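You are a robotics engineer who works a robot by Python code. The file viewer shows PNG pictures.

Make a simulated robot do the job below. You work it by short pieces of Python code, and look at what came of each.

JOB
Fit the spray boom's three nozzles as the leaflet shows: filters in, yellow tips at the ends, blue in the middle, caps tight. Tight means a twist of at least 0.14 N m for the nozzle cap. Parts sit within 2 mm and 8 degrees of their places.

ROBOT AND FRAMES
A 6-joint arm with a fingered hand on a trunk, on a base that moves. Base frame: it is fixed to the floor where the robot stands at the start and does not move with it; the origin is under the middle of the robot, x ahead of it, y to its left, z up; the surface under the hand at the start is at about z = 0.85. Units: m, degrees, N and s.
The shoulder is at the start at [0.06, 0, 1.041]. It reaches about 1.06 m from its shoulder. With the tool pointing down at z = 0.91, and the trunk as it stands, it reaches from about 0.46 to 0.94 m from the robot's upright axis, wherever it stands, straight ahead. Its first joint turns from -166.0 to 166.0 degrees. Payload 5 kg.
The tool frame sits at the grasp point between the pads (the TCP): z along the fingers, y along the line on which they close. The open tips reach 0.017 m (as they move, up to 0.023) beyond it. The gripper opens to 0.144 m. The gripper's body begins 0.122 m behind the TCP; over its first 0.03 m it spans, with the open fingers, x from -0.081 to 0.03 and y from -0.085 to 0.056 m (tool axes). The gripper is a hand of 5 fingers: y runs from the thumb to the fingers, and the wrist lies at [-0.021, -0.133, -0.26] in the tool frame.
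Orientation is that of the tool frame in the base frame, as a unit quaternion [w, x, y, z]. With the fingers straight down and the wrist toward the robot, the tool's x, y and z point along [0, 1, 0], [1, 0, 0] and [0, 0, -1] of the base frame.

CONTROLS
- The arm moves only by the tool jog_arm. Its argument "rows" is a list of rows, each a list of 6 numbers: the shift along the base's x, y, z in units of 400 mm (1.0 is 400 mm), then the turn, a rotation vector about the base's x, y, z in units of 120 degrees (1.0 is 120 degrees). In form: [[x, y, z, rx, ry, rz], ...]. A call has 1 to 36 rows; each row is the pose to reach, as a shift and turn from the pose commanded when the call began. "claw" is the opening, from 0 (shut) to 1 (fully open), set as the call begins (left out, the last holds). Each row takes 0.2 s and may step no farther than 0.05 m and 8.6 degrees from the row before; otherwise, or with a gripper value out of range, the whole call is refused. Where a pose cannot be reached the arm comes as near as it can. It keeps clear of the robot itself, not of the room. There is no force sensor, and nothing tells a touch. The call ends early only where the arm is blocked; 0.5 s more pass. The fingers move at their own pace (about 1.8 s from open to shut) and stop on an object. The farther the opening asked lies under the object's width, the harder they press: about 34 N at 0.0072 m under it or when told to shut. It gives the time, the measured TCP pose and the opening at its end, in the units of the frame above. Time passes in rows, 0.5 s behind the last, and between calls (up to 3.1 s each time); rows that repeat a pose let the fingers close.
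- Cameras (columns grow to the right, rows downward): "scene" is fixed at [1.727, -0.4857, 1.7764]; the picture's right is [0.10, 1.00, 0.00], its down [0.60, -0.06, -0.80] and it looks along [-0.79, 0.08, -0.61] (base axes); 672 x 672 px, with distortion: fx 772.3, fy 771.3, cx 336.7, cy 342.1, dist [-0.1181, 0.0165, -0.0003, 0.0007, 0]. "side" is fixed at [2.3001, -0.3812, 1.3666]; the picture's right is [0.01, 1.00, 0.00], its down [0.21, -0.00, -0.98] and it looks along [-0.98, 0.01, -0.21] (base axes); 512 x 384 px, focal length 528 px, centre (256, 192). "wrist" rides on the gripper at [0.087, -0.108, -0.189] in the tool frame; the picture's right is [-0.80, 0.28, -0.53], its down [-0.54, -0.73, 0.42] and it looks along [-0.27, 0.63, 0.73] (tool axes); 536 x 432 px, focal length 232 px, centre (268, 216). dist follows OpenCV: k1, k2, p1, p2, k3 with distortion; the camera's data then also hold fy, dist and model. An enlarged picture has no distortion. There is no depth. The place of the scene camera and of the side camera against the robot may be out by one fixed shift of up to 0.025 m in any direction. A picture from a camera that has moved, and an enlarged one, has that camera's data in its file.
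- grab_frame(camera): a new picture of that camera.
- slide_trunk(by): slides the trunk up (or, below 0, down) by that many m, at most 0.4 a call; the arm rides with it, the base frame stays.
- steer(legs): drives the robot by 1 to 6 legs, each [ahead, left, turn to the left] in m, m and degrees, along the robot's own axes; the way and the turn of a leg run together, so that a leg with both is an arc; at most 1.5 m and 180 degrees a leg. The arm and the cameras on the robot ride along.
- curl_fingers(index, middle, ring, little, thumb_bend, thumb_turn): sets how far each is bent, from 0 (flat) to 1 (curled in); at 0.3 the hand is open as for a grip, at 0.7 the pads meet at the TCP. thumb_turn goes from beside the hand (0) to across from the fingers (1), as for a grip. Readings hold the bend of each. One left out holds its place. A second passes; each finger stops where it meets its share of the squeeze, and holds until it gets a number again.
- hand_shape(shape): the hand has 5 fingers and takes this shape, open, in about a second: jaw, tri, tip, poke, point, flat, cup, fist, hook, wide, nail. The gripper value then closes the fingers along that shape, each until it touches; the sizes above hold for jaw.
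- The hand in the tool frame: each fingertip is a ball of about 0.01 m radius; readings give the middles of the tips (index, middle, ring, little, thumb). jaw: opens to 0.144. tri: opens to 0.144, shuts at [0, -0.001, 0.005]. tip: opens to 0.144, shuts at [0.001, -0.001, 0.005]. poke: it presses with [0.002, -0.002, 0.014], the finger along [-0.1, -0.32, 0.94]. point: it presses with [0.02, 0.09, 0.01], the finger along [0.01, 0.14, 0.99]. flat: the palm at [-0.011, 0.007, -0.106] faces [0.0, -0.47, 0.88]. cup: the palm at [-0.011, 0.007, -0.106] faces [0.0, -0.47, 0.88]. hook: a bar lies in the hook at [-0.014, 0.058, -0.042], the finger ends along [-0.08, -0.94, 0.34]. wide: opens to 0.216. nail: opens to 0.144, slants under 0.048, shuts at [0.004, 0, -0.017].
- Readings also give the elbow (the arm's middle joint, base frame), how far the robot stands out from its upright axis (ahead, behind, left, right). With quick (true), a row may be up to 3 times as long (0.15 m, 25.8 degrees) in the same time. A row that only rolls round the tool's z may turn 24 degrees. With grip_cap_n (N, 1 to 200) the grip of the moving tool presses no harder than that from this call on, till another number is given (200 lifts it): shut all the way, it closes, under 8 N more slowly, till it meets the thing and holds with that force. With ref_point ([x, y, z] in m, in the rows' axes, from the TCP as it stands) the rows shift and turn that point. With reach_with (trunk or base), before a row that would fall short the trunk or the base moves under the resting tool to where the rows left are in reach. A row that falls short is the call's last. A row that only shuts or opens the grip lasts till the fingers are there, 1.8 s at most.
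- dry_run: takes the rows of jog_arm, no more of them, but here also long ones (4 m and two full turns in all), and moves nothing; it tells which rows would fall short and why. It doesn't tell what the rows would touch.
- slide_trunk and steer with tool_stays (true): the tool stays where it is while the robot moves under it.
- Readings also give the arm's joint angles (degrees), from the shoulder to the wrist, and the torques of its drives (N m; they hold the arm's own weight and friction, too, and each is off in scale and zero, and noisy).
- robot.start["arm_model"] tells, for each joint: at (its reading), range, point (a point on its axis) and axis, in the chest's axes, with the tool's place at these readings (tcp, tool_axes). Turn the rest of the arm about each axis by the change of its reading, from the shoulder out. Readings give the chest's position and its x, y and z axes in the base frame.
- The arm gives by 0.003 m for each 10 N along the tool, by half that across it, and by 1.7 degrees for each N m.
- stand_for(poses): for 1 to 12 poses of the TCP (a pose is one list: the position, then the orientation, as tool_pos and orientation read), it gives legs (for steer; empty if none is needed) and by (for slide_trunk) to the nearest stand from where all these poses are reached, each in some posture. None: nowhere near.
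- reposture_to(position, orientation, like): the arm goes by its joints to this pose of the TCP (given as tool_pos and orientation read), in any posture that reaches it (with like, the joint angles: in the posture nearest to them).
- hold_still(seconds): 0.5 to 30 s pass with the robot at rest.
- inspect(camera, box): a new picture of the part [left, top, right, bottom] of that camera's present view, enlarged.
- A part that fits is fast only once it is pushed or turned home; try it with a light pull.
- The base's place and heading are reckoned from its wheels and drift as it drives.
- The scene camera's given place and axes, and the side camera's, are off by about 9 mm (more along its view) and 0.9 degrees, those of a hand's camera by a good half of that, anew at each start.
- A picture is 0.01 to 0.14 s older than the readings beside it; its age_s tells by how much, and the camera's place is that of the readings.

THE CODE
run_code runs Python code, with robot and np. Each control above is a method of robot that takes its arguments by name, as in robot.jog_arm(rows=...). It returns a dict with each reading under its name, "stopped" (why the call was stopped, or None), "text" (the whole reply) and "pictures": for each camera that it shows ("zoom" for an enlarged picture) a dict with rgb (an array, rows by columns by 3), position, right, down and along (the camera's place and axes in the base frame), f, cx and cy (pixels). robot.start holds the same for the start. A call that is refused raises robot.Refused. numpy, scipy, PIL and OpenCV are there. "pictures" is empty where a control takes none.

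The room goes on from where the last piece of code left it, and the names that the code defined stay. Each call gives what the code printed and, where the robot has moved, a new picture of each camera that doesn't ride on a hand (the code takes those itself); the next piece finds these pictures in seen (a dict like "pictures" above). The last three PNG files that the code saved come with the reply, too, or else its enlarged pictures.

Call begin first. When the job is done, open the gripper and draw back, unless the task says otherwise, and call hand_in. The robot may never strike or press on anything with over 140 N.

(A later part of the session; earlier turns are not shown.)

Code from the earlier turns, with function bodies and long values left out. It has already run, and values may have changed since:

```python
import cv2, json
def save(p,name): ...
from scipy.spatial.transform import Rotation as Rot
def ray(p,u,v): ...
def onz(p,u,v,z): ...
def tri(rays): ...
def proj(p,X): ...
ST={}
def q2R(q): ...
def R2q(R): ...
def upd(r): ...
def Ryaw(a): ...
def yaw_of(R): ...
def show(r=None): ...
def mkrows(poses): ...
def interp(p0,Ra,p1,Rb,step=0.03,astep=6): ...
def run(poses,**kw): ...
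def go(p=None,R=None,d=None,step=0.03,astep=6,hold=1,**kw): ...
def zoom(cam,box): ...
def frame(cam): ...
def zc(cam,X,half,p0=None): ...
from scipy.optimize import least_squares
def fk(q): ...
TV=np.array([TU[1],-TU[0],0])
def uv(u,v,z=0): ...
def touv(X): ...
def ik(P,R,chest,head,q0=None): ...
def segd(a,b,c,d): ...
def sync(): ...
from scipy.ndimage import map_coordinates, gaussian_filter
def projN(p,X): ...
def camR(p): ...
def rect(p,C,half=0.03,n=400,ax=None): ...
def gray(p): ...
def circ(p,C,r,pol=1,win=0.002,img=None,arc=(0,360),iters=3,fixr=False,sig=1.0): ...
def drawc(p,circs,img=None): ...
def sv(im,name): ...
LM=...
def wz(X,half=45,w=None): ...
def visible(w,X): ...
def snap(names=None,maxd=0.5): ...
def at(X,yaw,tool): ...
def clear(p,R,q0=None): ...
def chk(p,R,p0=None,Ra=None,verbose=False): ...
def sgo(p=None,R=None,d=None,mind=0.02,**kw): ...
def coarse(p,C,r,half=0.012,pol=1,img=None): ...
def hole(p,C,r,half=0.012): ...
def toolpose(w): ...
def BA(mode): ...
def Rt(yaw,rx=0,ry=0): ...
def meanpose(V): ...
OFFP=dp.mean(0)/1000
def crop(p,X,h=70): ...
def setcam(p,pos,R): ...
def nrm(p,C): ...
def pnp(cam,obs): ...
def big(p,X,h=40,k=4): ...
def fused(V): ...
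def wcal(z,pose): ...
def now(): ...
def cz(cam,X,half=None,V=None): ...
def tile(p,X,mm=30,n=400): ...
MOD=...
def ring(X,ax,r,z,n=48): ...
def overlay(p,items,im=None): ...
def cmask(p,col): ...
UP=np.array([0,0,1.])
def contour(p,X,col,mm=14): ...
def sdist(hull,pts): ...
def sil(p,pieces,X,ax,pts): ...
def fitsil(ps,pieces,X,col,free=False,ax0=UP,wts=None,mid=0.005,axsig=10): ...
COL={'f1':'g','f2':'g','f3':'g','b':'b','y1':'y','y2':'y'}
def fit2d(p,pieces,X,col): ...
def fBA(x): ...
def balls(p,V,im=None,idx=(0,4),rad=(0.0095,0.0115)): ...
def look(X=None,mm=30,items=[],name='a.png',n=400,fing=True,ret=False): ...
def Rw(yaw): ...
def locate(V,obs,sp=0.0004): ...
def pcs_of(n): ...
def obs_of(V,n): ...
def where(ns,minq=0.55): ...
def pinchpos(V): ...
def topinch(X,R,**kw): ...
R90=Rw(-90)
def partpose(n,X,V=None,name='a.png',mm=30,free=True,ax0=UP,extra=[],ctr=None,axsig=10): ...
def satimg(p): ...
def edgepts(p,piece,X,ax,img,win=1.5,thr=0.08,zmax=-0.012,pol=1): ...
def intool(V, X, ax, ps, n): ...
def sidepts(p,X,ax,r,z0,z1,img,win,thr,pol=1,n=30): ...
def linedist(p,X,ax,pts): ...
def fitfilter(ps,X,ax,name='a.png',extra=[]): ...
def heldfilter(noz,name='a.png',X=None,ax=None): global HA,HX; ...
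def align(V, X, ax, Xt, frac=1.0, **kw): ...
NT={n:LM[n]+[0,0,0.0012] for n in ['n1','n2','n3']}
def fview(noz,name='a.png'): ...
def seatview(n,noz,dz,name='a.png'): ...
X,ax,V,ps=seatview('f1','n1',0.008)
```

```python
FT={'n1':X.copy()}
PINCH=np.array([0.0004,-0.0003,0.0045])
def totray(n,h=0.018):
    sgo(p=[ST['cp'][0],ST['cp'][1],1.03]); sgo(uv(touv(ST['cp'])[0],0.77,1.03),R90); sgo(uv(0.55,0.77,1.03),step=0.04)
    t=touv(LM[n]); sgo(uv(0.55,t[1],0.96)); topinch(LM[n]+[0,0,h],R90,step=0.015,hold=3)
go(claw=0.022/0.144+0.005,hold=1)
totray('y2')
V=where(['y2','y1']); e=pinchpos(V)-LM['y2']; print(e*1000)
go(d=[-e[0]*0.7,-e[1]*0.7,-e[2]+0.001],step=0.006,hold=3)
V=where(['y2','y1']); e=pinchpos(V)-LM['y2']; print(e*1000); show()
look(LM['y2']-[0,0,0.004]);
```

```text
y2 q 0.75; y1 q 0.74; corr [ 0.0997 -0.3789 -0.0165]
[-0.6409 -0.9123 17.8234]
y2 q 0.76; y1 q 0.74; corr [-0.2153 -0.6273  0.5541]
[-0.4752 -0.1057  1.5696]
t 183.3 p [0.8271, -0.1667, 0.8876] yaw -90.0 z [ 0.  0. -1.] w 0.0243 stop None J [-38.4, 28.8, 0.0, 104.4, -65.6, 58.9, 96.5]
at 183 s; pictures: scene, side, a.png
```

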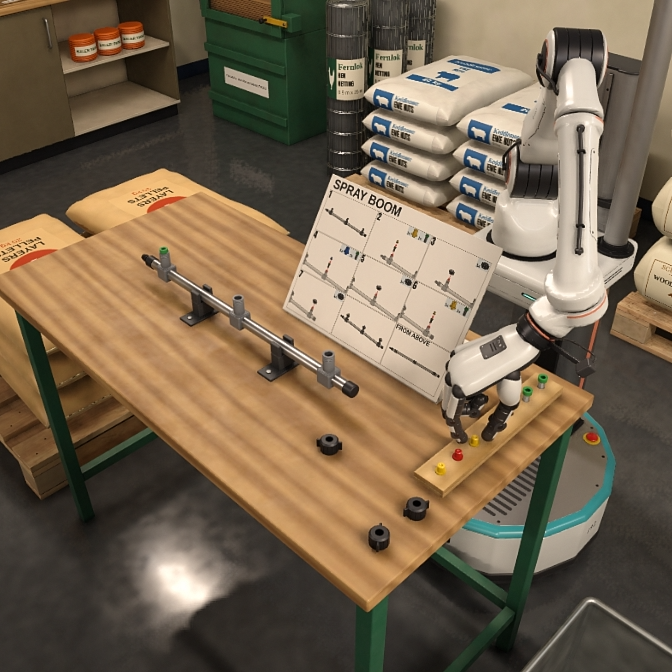

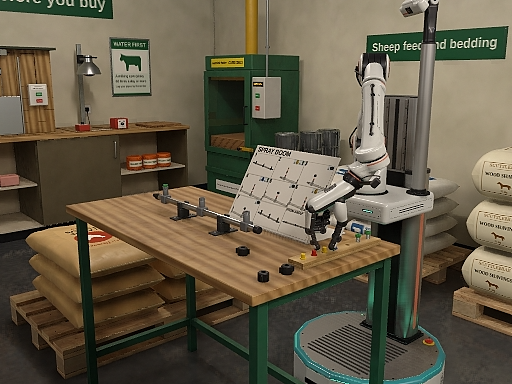

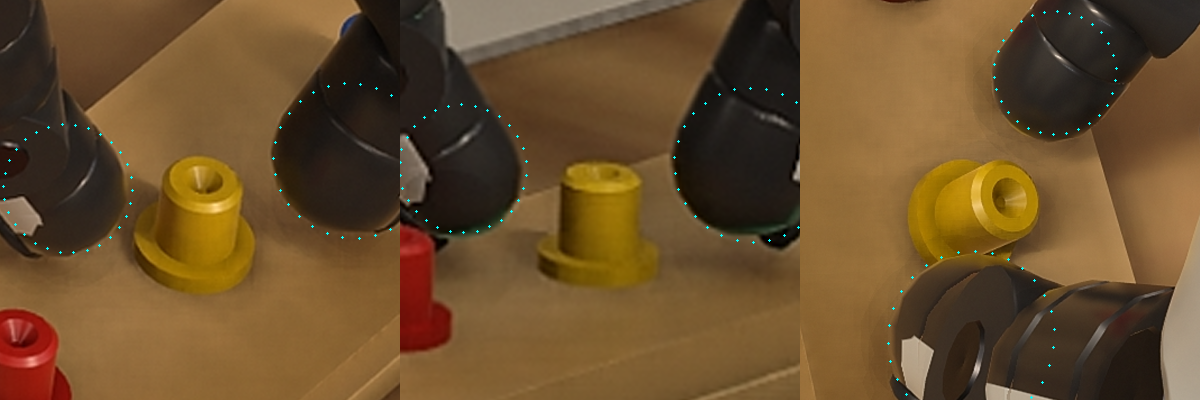

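```python
go(d=[0.0003,0,-0.0046],step=0.002,hold=3)
V=where(['y2','y1']); e=pinchpos(V)-LM['y2']; print(e*1000); show()
look(LM['y2']-[0,0,0.004],name='b.png');
r=go(claw=0,grip_cap_n=5,hold=8); show(); print(r['fingertips'])
X,ax,V,ps=partpose('y2',LM['y2'],ctr=LM['y2']-[0,0,0.004]); print((X-LM['y2'])*1000)
```

```text
y2 q 0.65; y1 q 0.74; corr [-0.1455 -0.4852  0.8478]
[ 0.7864 -0.5174 -1.2832]
t 184.7 p [0.829, -0.1678, 0.8854] yaw -89.9 z [ 0.004 -0.004 -1.   ] w 0.0215 stop None J [-38.5, 29.2, 0.0, 104.3, -66.0, 58.7, 97.2]
t 187.0 p [0.8293, -0.1682, 0.8852] yaw -89.9 z [ 0.004 -0.006 -1.   ] w 0.0077 stop None J [-38.5, 29.2, 0.0, 104.3, -66.1, 58.7, 97.3]
[[0.0022, 0.0111, 0.0053], [-0.0118, -0.0036, -0.0816], [-0.0354, -0.0068, -0.091], [-0.0519, -0.0092, -0.0991], [-0.0003, -0.0174, 0.0036]]
top [ 0.8262 -0.165   0.881 ] tilt deg [-12.7  -1. ] in tool mm [-3.31 -2.26  3.8 ] [(101, -0.42, 0.45), (118, -0.53, 0.27), (122, -0.84, 0.32)]
[-2.6554  1.7317 -1.5625]
at 187 s; pictures: scene, side, b.png, a.png
```

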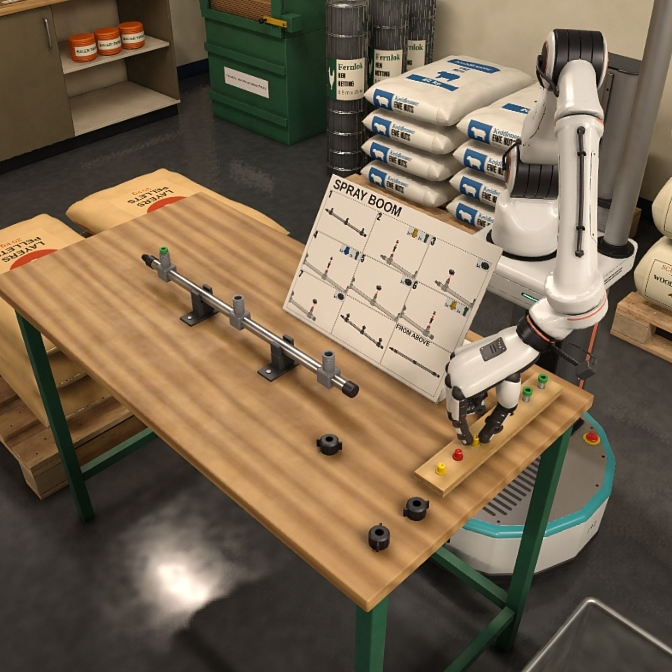

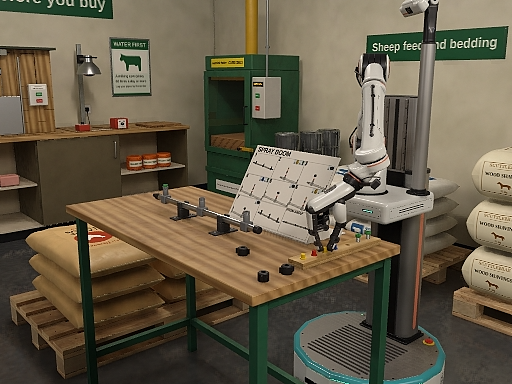

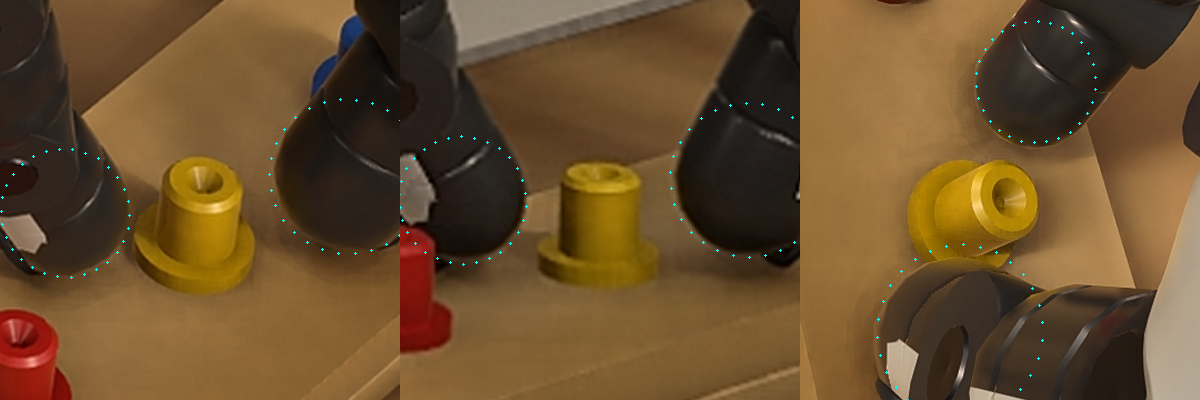

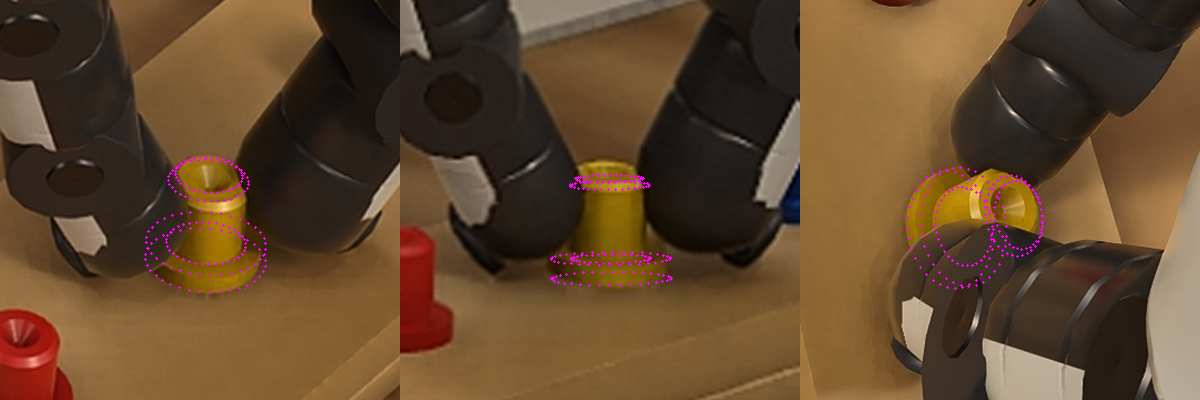

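```python
def contour(p,X,col,mm=14):
    m=gaussian_filter(cmask(p,col),0.7); a=p['rgb'].astype(float)
    thr={'g':0.08,'b':0.0,'y':0.08}[col]
    B=(m>thr).astype(np.uint8)
    if col=='g': B&=(a[...,1]>25)
    if col=='b': B&=(a[...,2]>22)
    if col=='y': B&=(a[...,0]>55)&(a[...,1]>0.62*a[...,0])
    B=cv2.morphologyEx(B,cv2.MORPH_OPEN,np.ones((3,3),np.uint8))
    cs,_=cv2.findContours(B,cv2.RETR_EXTERNAL,cv2.CHAIN_APPROX_NONE)
    c0=projN(p,X); k=p['f']/((X-p['position'])@p['along'])/1000
    cs=[c[:,0].astype(float)+0.5 for c in cs if cv2.contourArea(c)>6*k*k and np.linalg.norm(c[:,0].mean(0)-c0)<mm*k]
    if not cs: return np.zeros((0,2)),k
    out=[]
    for c in cs:
        t=np.roll(c,-3,0)-np.roll(c,3,0); t/=np.linalg.norm(t,axis=1,keepdims=True)+1e-9
        nn=np.stack([-t[:,1],t[:,0]],1); c=c+(0.5+(0.15*k if col=='y' else 0))*nn
        if 'fing' in p:
            keep=np.ones(len(c),bool)
            for A,Bq,rr in p['fing']:
                a2,b2=projN(p,A),projN(p,Bq); kk=p['f']/((A-p['position'])@p['along'])
                s=np.clip((c-a2)@(b2-a2)/((b2-a2)@(b2-a2)),0,1); keep&=np.linalg.norm(c-a2-s[:,None]*(b2-a2),axis=1)>rr*kk
            c=c[keep]
        out.append(c)
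    c=np.vstack(out)
    return c[::max(1,len(c)//100)],k
def addfing(ps,V):
    P,R=V['pose']; ft=ST['r']['fingertips']
    fi=(P+R.apply(ft[0]),P+R.apply(np.array(ft[0])+[0.002,0.011,-0.018]),0.0095+0.0012)
    th=(P+R.apply(ft[4]),P+R.apply(np.array(ft[4])+[0.002,-0.012,-0.025]),0.0115+0.0015)
    for p in ps[:2]: p['fing']=[fi,th]
    ps[2]['fing']=[th]
    return ps
def partpose(n,X,V=None,name='a.png',mm=25,free=True,ax0=UP,extra=[],ctr=None,axsig=10):
    V=V or now(); ps=addfing([cz('scene',X),cz('side',X),cz('wrist',X,V=V)],V)
    X1,ax,info,cs=fitsil(ps,pcs_of(n),X,COL[n],free=False,ax0=ax0)
    X1,ax,info,cs=fitsil(ps,pcs_of(n),X1,COL[n],free=free,ax0=ax0,axsig=axsig)
    P,R=V['pose']
    print('top',X1,'tilt deg',np.degrees(ax[:2]).round(1),'in tool mm',(R.inv().apply(X1-P)*1000).round(2),info)
    if name:
        c=X1-ax*0.01 if ctr is None else ctr
        sv(np.vstack([np.hstack([overlay(tile(p,c,mm),[(n[0] if n[0]=='f' else 't',X1,ax)]+extra) for p in ps]),np.hstack([tile(p,c,mm)['rgb'] for p in ps])]),name)
    return X1,ax,V,ps
go(d=[0,0,0.008],step=0.002,hold=0)
go(d=[0,0,0.012],step=0.004,hold=3); show(); print(ST['r']['fingertips'])
X,ax,V,ps=partpose('y2',LM['y2']+[0,0.001,0.018])
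```

```text
t 189.4 p [0.8292, -0.1668, 0.903] yaw -89.9 z [ 0.002  0.    -1.   ] w 0.0084 stop None J [-38.5, 27.4, 0.0, 103.9, -64.9, 60.4, 94.3]
[[0.0022, 0.0111, 0.0053], [-0.0118, -0.0036, -0.0816], [-0.0354, -0.0068, -0.091], [-0.0519, -0.0092, -0.0991], [-0.0003, -0.0174, 0.0036]]
top [ 0.8282 -0.1639  0.9005] tilt deg [-0.8  1.8] in tool mm [-0.88 -2.81  3.18] [(101, -0.05, 0.83), (69, -0.41, 0.42), (121, -0.08, 0.59)]
at 189 s; pictures: scene, side, a.png
```

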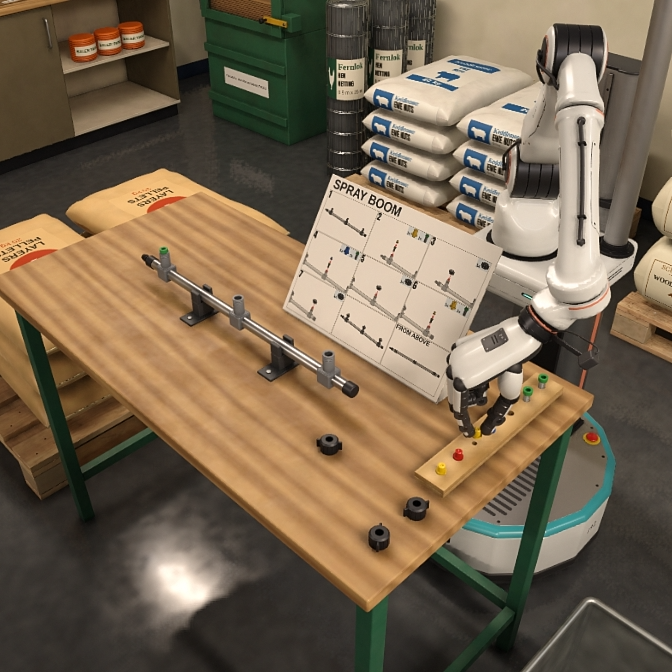

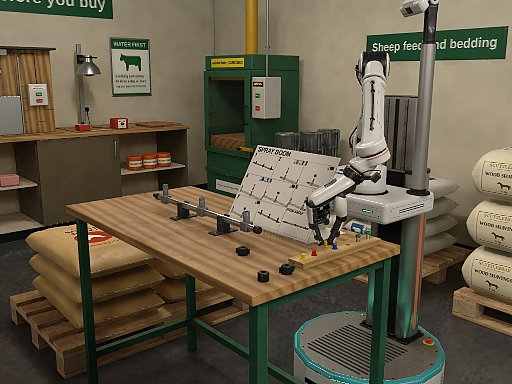

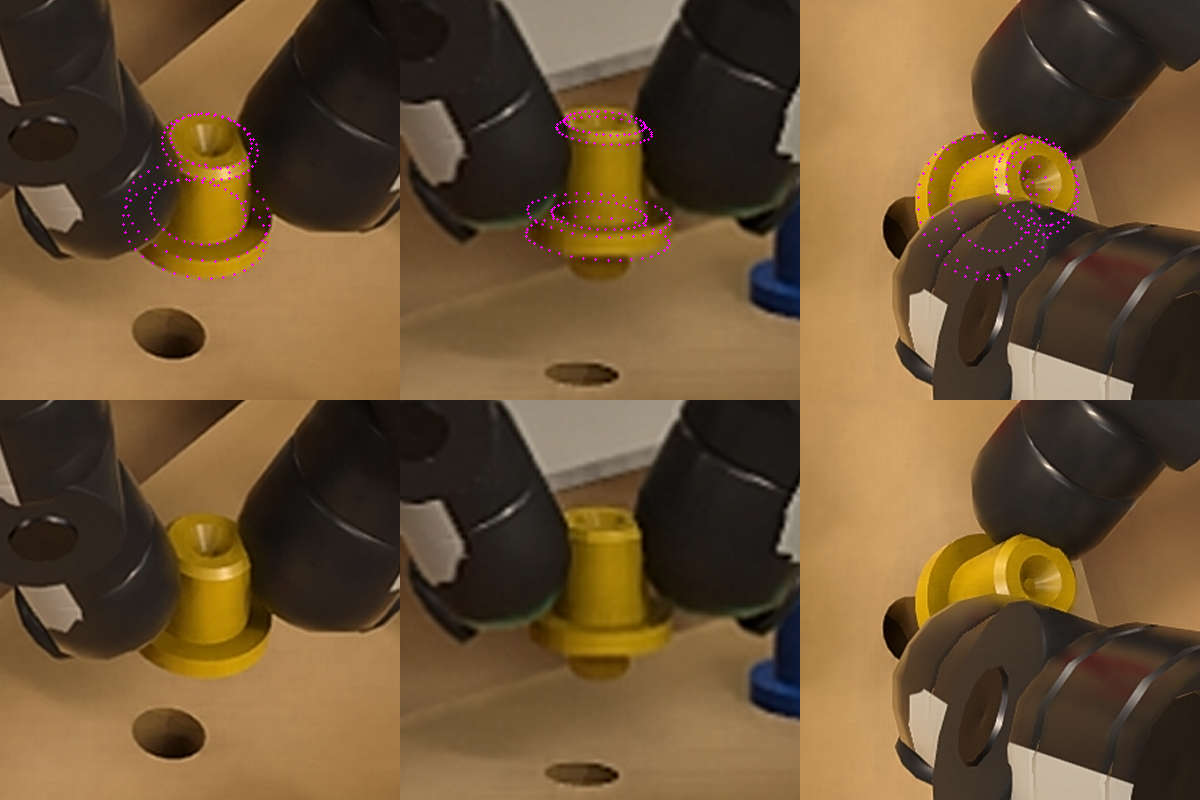

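```python
MOD['t2']=MOD['t']+[[(0.00375,-0.015),(0.00375,-0.0185),(0.003,-0.019)]]
def pcs_of(n): return MOD['f'][:1] if n[0]=='f' else MOD['t']
HX,HA=intool(V,X,ax,ps,'t')
def heldtip(n,refs=[],name='a.png',extra=[],ctr=None,mm=25):
    global HX,HA
    V=where(refs) if refs else now(); P,R=V['pose']
    X,ax,V,ps=partpose(n,P+R.apply(HX),V=V,name=name,extra=extra,ctr=ctr,mm=mm); HX,HA=intool(V,X,ax,ps,'t')
    return X,ax,V,ps
go(d=[0,0,0.01],step=0.005,hold=0); go(d=TV*0.03,step=0.01,hold=0); go(d=-TV*0.03,step=0.01,hold=0); go(d=[0,0,-0.01],step=0.005,hold=10)
print(ST['r']['fingertips'],ST['r']['grip_width'])
X,ax,V,ps=heldtip('y2',['y1'])
```

```text
[[0.0022, 0.0111, 0.0053], [-0.0118, -0.0036, -0.0816], [-0.0354, -0.0068, -0.091], [-0.0519, -0.0092, -0.0991], [0.0019, -0.017, 0.0039]] 0.0088
y1 q 0.72; corr [ 0.5    -0.4756  0.322 ]
top [ 0.8286 -0.1643  0.9013] tilt deg [-1.3 -1.3] in tool mm [-0.62 -2.7   3.14] [(103, -0.11, 0.74), (75, -0.27, 0.32), (102, -0.01, 0.71)]
at 195 s; pictures: scene, side, a.png
```

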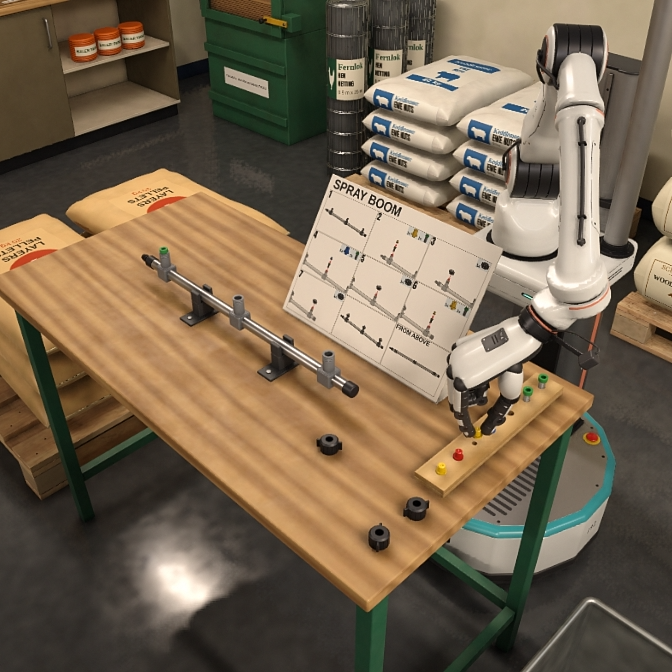

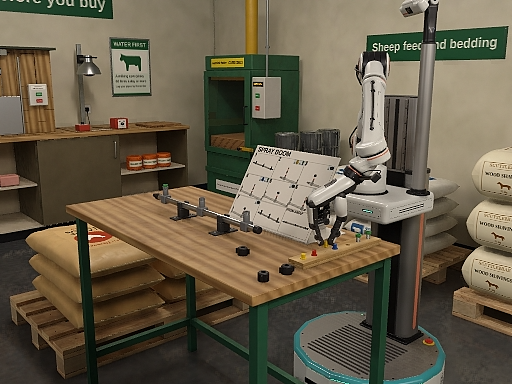

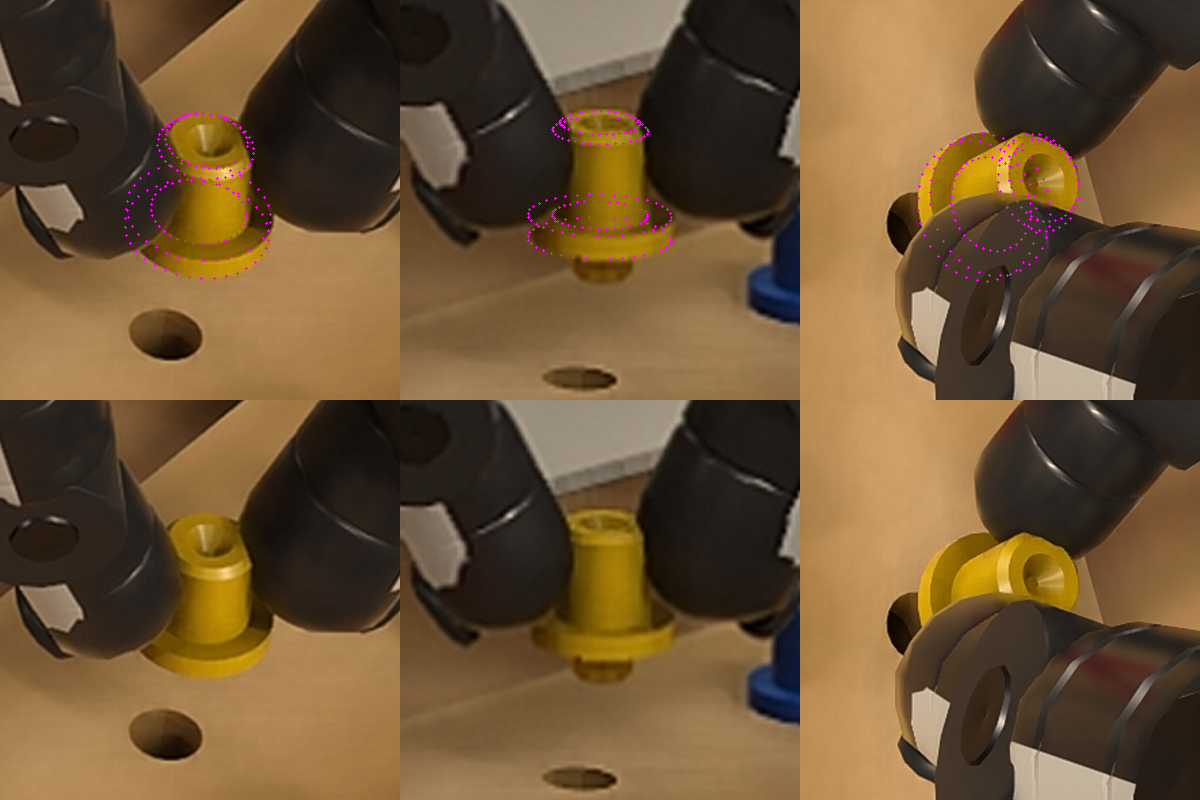

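```python
def smooth(pts,R=None,v=0.025,hold=2,**kw):
    # polyline with eased speed
    R=ST['cR'] if R is None else R
    pts=[ST['cp'].copy()]+[np.array(p,float) for p in pts]
    for a,b in zip(pts[:-1],pts[1:]):
        c=chk(b,R,a,R)
        if c[0]<0.02: raise RuntimeError('clearance %s'%(c,))
    L=np.r_[0,np.cumsum([np.linalg.norm(b-a) for a,b in zip(pts[:-1],pts[1:])])]
    n=max(3,int(np.ceil(L[-1]/v*1.5))); t=np.arange(1,n+1)/n; s=t*t*(3-2*t)
    rv=(R*ST['cR'].inv()).as_rotvec(); Ra=ST['cR']
    P=np.array(pts); poses=[(np.array([np.interp(x*L[-1],L,P[:,k]) for k in range(3)]),Rot.from_rotvec(rv*x)*Ra) for x in s]
    return run(poses+[poses[-1]]*hold,**kw)
def tonoz(noz,ztop):
    t=touv(ST['cp']); tgt=np.array([NT[noz][0],NT[noz][1],ztop])-ST['cR'].apply(HX)-OFFP
    smooth([uv(t[0]+0.01,t[1],0.95),uv(0.54,max(0.77,t[1]),1.02)],hold=0)
    smooth([uv(touv(tgt)[0]+0.03,0.76,1.025),tgt+[0,0,0.015],tgt],v=0.035,hold=3)
tonoz('n1',FT['n1'][2]+0.019+0.012)
show()
# refit the seated filter
def seated(n,X0,V,ps=None):
    ps=addfing([cz('scene',X0),cz('side',X0),cz('wrist',X0,V=V)],V)
    return fitsil(ps,pcs_of(n),X0,COL[n])
X,ax,V,ps=heldtip('y2',extra=[(MOD['f'][:1],FT['n1'],UP)],ctr=FT['n1']+[0,0,0.012],mm=30)
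print('filter',seated('f1',FT['n1'],V)[:3:2],NT['n1'])
```

```text
t 206.5 p [0.2784, -0.719, 0.9905] yaw -89.9 z [-0.     0.002 -1.   ] w 0.0067 stop None J [42.3, 40.4, 0.0, 69.3, -7.0, 38.6, -14.4]
top [ 0.2751 -0.7157  0.9855] tilt deg [-13.2  -2. ] in tool mm [-3.14 -2.39  5.17] [(115, -0.11, 0.43), (62, 0.26, 0.29), (105, -0.17, 0.3)]
filter (array([ 0.2782, -0.7148,  0.9568]), [(146, 0.12, 0.78), (80, 0.42, 0.41), (115, -0.02, 0.68)]) [ 0.2776 -0.7149  0.9492]
at 206 s; pictures: scene, side, a.png
```

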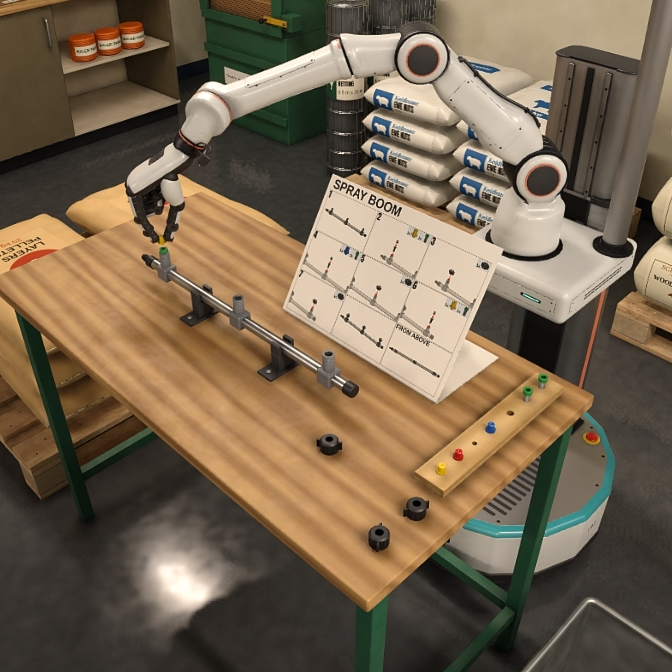

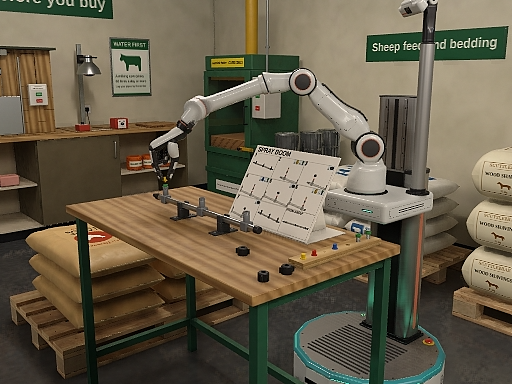

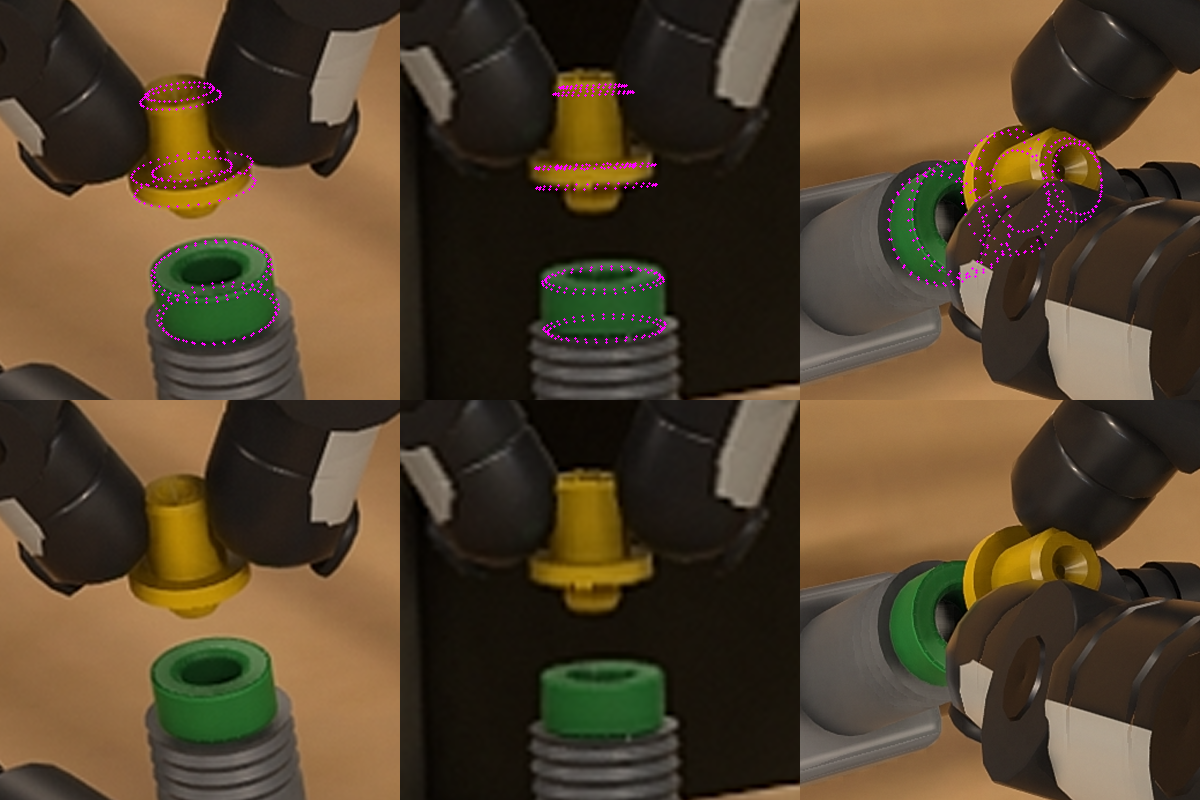

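```python
MOD['t2']=MOD['t']+[[(0.004,-0.015),(0.004,-0.019),(0.003,-0.020)]]
def fitxy(p,pcs,X,col):
    c,k=contour(p,X-[0,0,0.004],col)
    s=least_squares(lambda x: sil(p,pcs,X+[x[0],x[1],0],UP,c)/k-x[2]*1000,np.zeros(3),x_scale=1e-3,loss='cauchy',f_scale=0.3)
    return X+[s.x[0],s.x[1],0]
def tipview(n,noz,name='a.png',ax0=UP,axsig=3,mm=28):
    global HX,HA
    V=now(); P,R=V['pose']; X0=P+R.apply(HX)
    F=FT[noz]; ps=addfing([cz('scene',F),cz('side',F),cz('wrist',F,V=V)],V)
    c,k=contour(ps[2],F-[0,0,0.004],'g')
    if len(c)>30:
        p=ps[2]; s=least_squares(lambda x: np.r_[sil(p,MOD['f'][:1],F+x[0]*p['right']+x[1]*p['down'],UP,c)/k,x/0.0004*0.3],np.zeros(2),x_scale=1e-3,loss='cauchy',f_scale=0.2)
        print('wrist corr',locate(V,[(F,nrm(p,F+s.x[0]*p['right']+s.x[1]*p['down']))]))
        fg=ps[2]['fing']; ps[2]=wcal(ps[2],V['pose'])
    X,ax,info,cs=fitsil(ps,MOD['t2'],X0,COL[n],free=False,ax0=ax0,mid=0.008)
    X,ax,info,cs=fitsil(ps,MOD['t2'],X,COL[n],free=True,ax0=ax0,axsig=axsig,mid=0.008)
    HX,HA=intool(V,X,ax,ps,'t')
    print('tip top-filter',(X-F)*1000,'tilt',np.degrees(ax[:2]).round(1),'stem end',(X-0.02*ax-F)*1000,'in tool',HX*1000,info)
    c=(X+F)/2-[0,0,0.004]
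    sv(np.vstack([np.hstack([overlay(tile(p,c,mm),[(MOD['t2'],X,ax),(MOD['f'][:1],F,UP)]) for p in ps]),np.hstack([tile(p,c,mm)['rgb'] for p in ps])]),name)
    return X,ax,V,ps
FT['n1']=fitxy(cz('scene',FT['n1']),MOD['f'][:1],NT['n1']+[0,0,0.008],'g'); print((FT['n1']-NT['n1'])*1000)
HX=np.array([-0.0006,-0.0027,0.003])
X,ax,V,ps=tipview('y2','n1')
```

```text
[1.089  0.0833 8.    ]
wrist corr [ 0.2703 -0.289   0.0253]
tip top-filter [-2.6529 -1.3618 29.1326] tilt [-12.7  -4.5] stem end [1.764  0.2264 9.6912] in tool [-2.5    -2.1947  4.3372] [(117, -0.46, 0.43), (48, -0.53, 0.17), (110, -0.31, 0.32)]
at 206 s; pictures: a.png
```

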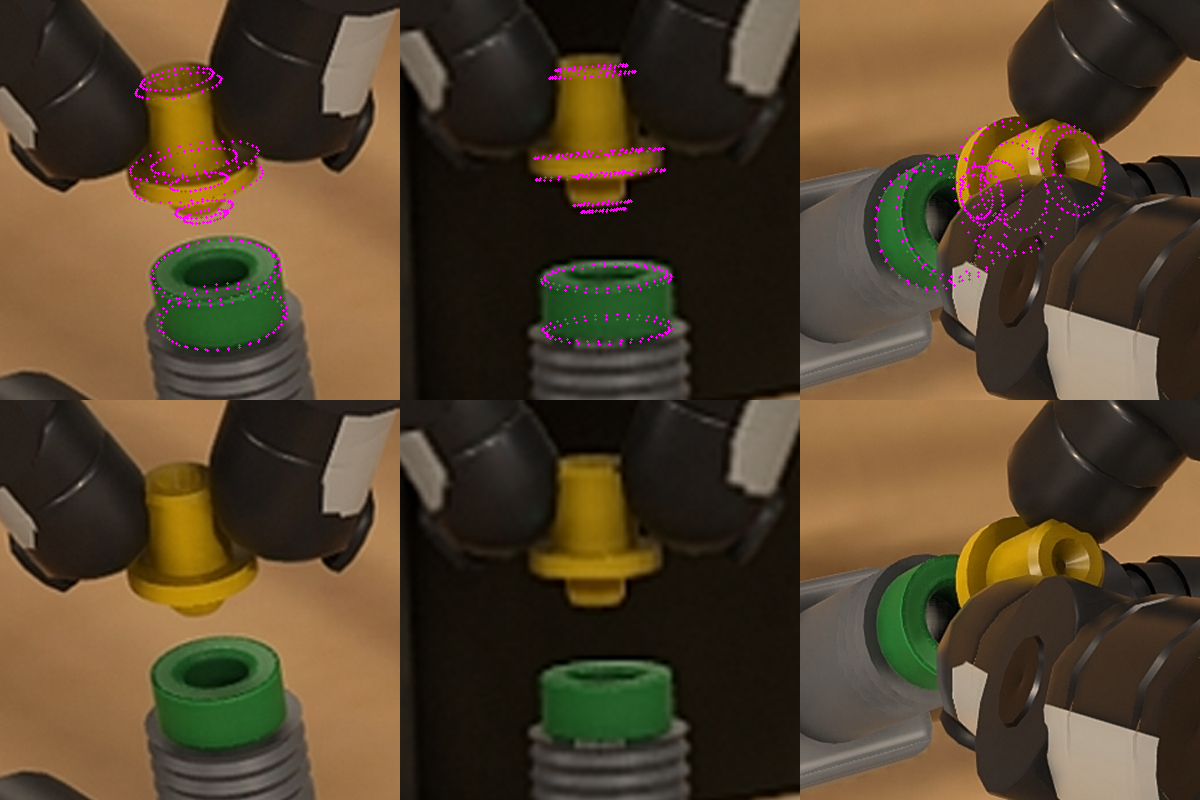

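```python
def showc(ps,X,col,mm=16):
    ims=[];ims2=[]
    for p in ps:
        t=tile(p,X,mm); c,k=contour(p,X,col); im=np.clip(t['rgb']*1.5,0,255).astype(np.uint8); ims2.append(im.copy())
        q=(c-[p['cx'],p['cy']])*t['f']/p['f']+[t['cx'],t['cy']]
        for a in q: cv2.circle(im,(int(a[0]),int(a[1])),2,(0,0,255),-1)
        ims.append(im)
    return np.vstack([np.hstack(ims),np.hstack(ims2)])
sv(showc(ps,X-0.01*ax,'y'),'a.png')
p=ps[0]; c=projN(p,X-0.002*ax).astype(int); print(p['rgb'][c[1]-14:c[1]+50:3,c[0]])
```

```text
[[151 109  67]
 [115  83  29]
 [115  84  12]
 [110  79  10]
 [112  81  11]
 [120  85   0]
 [172 128  12]
 [179 133   8]
 [177 130   6]
 [176 129   6]
 [176 130   6]
 [175 130   6]
 [169 125   5]
 [163 120   5]
 [155 113   3]
 [152 112  10]
 [106  71   0]
 [176 133  19]
 [185 138   5]
 [187 140  13]
 [134  93  10]
 [180 137  89]]
at 206 s; pictures: a.png
```

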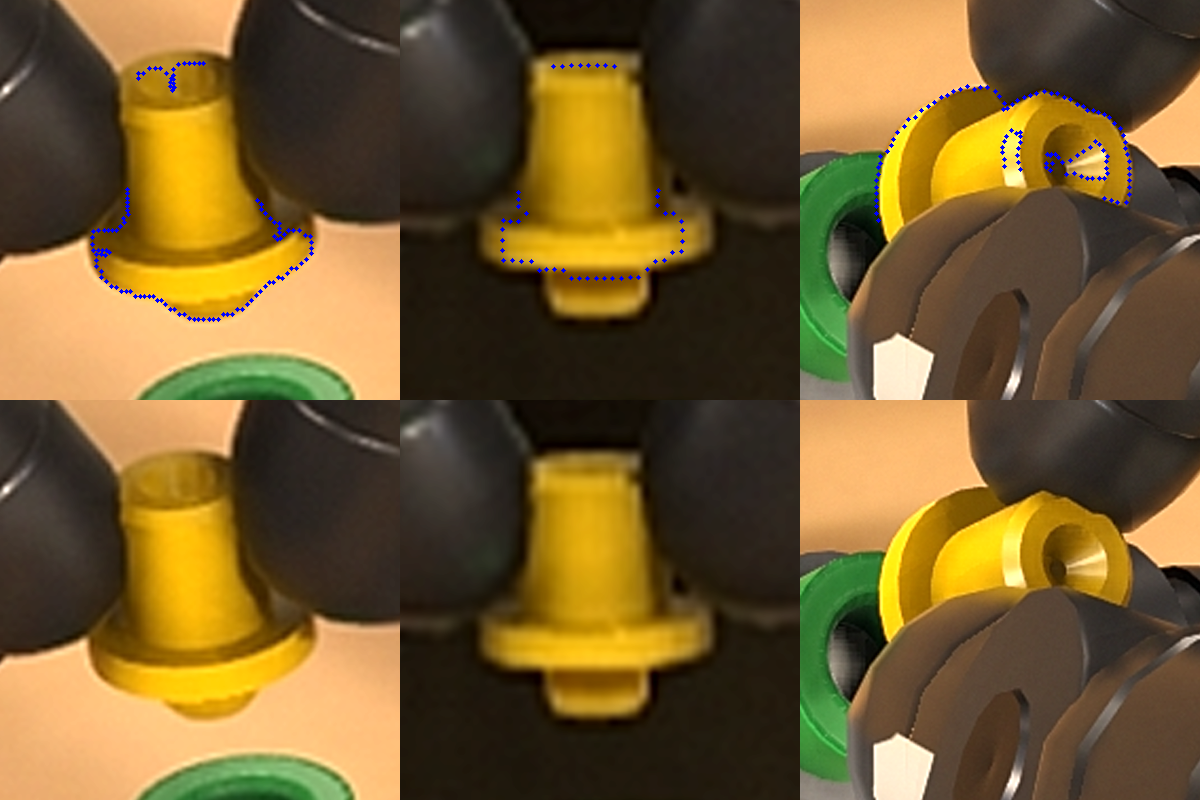

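```python
def cmask(p,col):
    r,g,b=[p['rgb'][...,i].astype(float)+1 for i in range(3)]
    if col=='g': return (g-r)/(g+r+10)
    if col=='b': return (b-r)/(b+r+10)
    if col=='y': return 0.08+(np.minimum(g,0.8*r)-1.65*b-20)/100
import inspect as _i
def contour(p,X,col,mm=14):
    m=gaussian_filter(cmask(p,col),0.7); a=p['rgb'].astype(float)
    thr={'g':0.08,'b':0.12,'y':0.08}[col]
    B=(m>thr).astype(np.uint8)
    if col=='g': B&=(a[...,1]>25)
    if col=='b': B=((m>0.12)&(a[...,2]>25)).astype(np.uint8)
    if col=='y': B&=(a[...,0]>a[...,1])
    c0=projN(p,X); k=p['f']/((X-p['position'])@p['along'])/1000
    B=cv2.morphologyEx(B,cv2.MORPH_OPEN,np.ones((3,3),np.uint8))
    kk=int(k*0.8)*2+1; B=cv2.morphologyEx(B,cv2.MORPH_CLOSE,cv2.getStructuringElement(cv2.MORPH_ELLIPSE,(kk,kk)))
    cs,_=cv2.findContours(B,cv2.RETR_EXTERNAL,cv2.CHAIN_APPROX_NONE)
    cs=[c[:,0].astype(float)+0.5 for c in cs if cv2.contourArea(c)>6*k*k and np.linalg.norm(c[:,0].mean(0)-c0)<mm*k]
    if not cs: return np.zeros((0,2)),k
    out=[]
    for c in cs:
        t=np.roll(c,-3,0)-np.roll(c,3,0); t/=np.linalg.norm(t,axis=1,keepdims=True)+1e-9
        nn=np.stack([-t[:,1],t[:,0]],1); c=c+0.5*nn
        if 'fing' in p:
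            keep=np.ones(len(c),bool)
            for A,Bq,rr in p['fing']:
                a2,b2=projN(p,A),projN(p,Bq); kk=p['f']/((A-p['position'])@p['along'])
                s=np.clip((c-a2)@(b2-a2)/((b2-a2)@(b2-a2)),0,1); keep&=np.linalg.norm(c-a2-s[:,None]*(b2-a2),axis=1)>rr*kk
            c=c[keep]
        out.append(c)
    c=np.vstack(out)
    return c[::max(1,len(c)//100)],k
HX=np.array([-0.0006,-0.0027,0.003])
X,ax,V,ps=tipview('y2','n1',axsig=2)
sv(showc(ps,X-0.01*ax,'y')[:400],'b.png')
```

```text
wrist corr [ 0.2662 -0.2871  0.026 ]
tip top-filter [-0.7922 -1.0795 30.0374] tilt [-2.2 -0.2] stem end [-0.0096 -1.0198 10.0528] in tool [-0.6345 -2.474   3.4343] [(89, 0.01, 0.79), (56, 0.07, 0.7), (197, 0.03, 0.83)]
at 206 s; pictures: a.png, b.png
```

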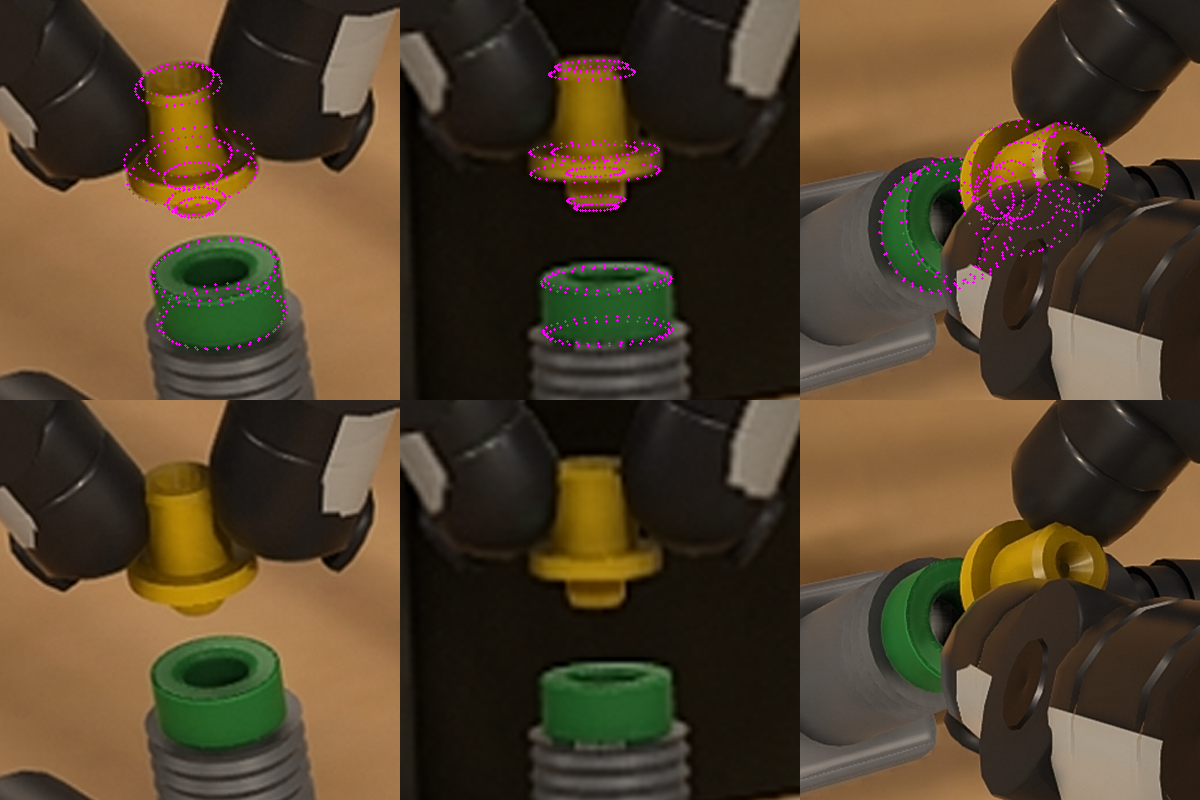

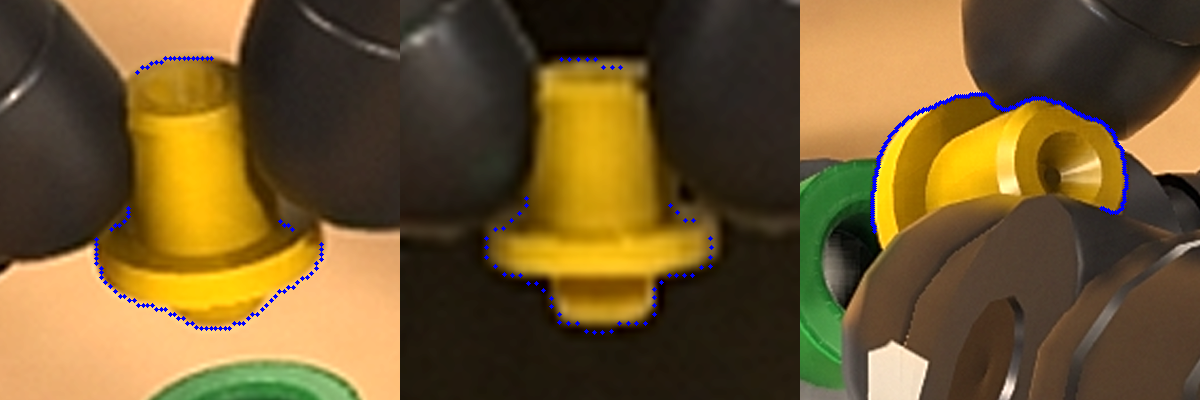

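```python
go(d=[-0.0001,0.001,-0.008],step=0.002,hold=3)
X,ax,V,ps=tipview('y2','n1',axsig=2); show()
```

```text
wrist corr [ 0.5417 -0.3616 -0.048 ]
tip top-filter [-0.8792 -0.5142 21.8198] tilt [-2.1 -1. ] stem end [-0.1337 -0.1505  1.837 ] in tool [-0.5836 -2.2172  3.3855] [(98, -0.02, 0.69), (57, 0.0, 0.61), (199, 0.02, 0.83)]
t 208.1 p [0.2774, -0.7179, 0.9818] yaw -89.9 z [-0.     0.002 -1.   ] w 0.0066 stop None J [42.3, 40.7, 0.0, 70.1, -6.6, 37.4, -14.2]
at 208 s; pictures: scene, side, a.png
```

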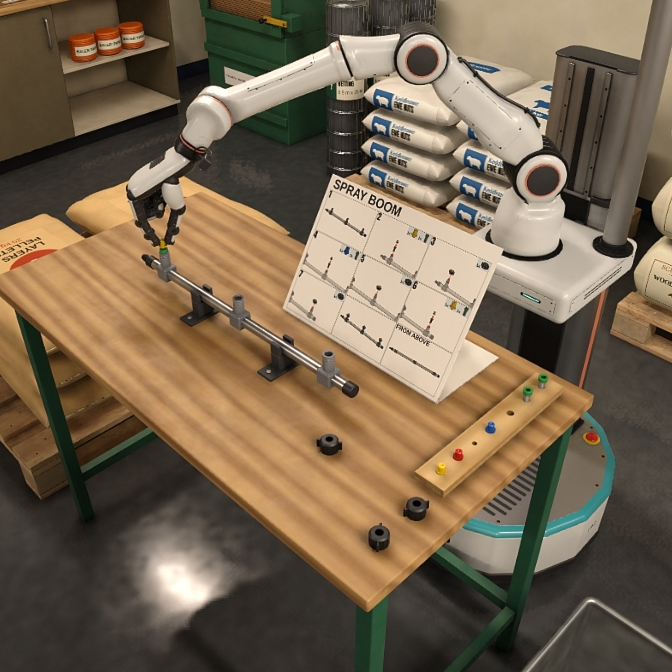

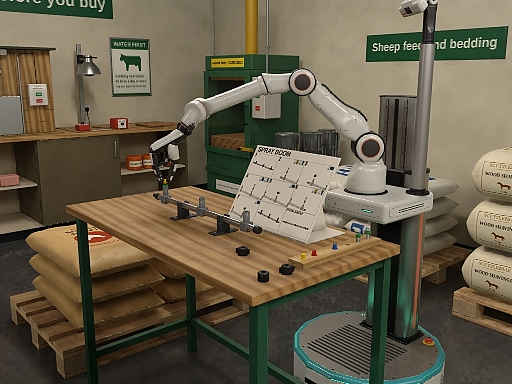

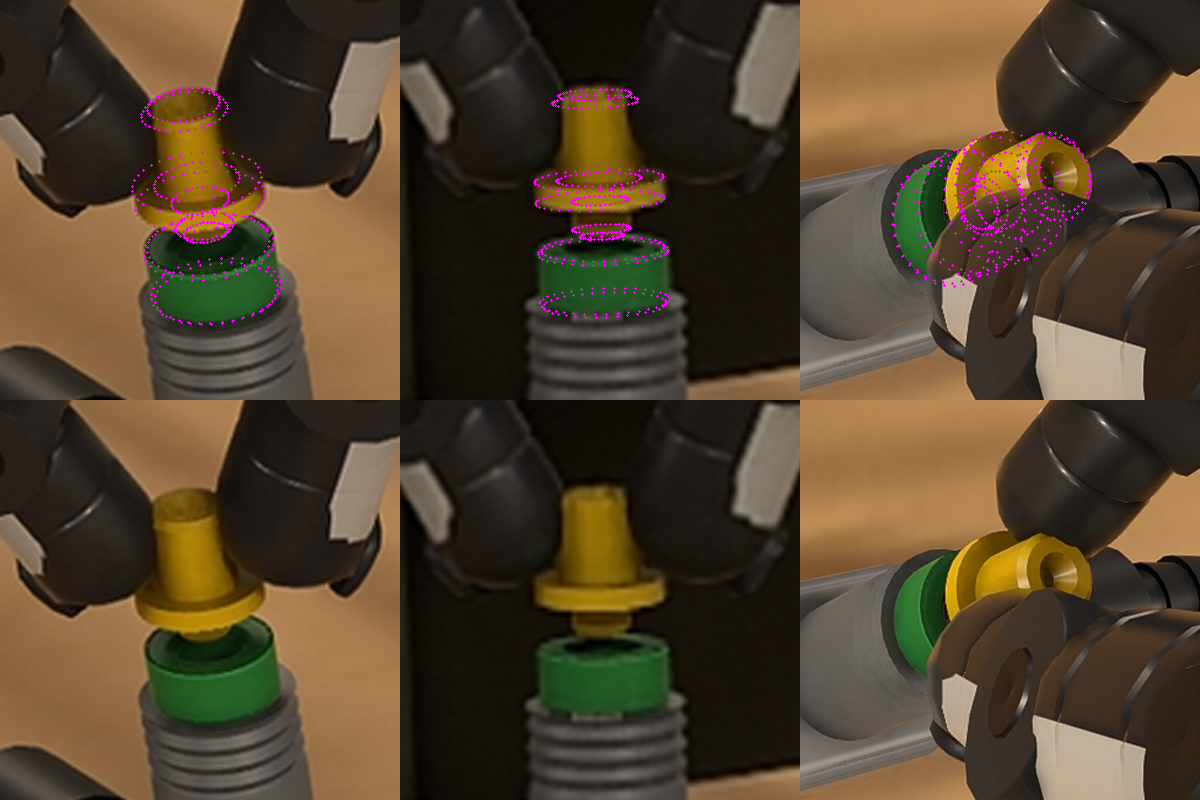

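```python
go(d=[0.0,0.0002,-0.0068],step=0.0015,hold=3)
X,ax,V,ps=tipview('y2','n1',axsig=2); show()
```

```text
wrist corr [ 0.6133 -0.7336  0.1046]
tip top-filter [-0.0986  0.2614 15.5918] tilt [-0.4 -0.1] stem end [ 0.0472  0.2992 -4.4076] in tool [-0.3486 -2.2484  3.3752] [(91, -0.11, 0.58), (53, -0.16, 0.51), (111, -0.01, 0.74)]
t 209.8 p [0.2784, -0.7161, 0.9759] yaw -89.9 z [ 0.002  0.002 -1.   ] w 0.0067 stop None J [42.2, 40.9, 0.0, 70.7, -6.3, 36.5, -14.0]
at 210 s; pictures: scene, side, a.png
```

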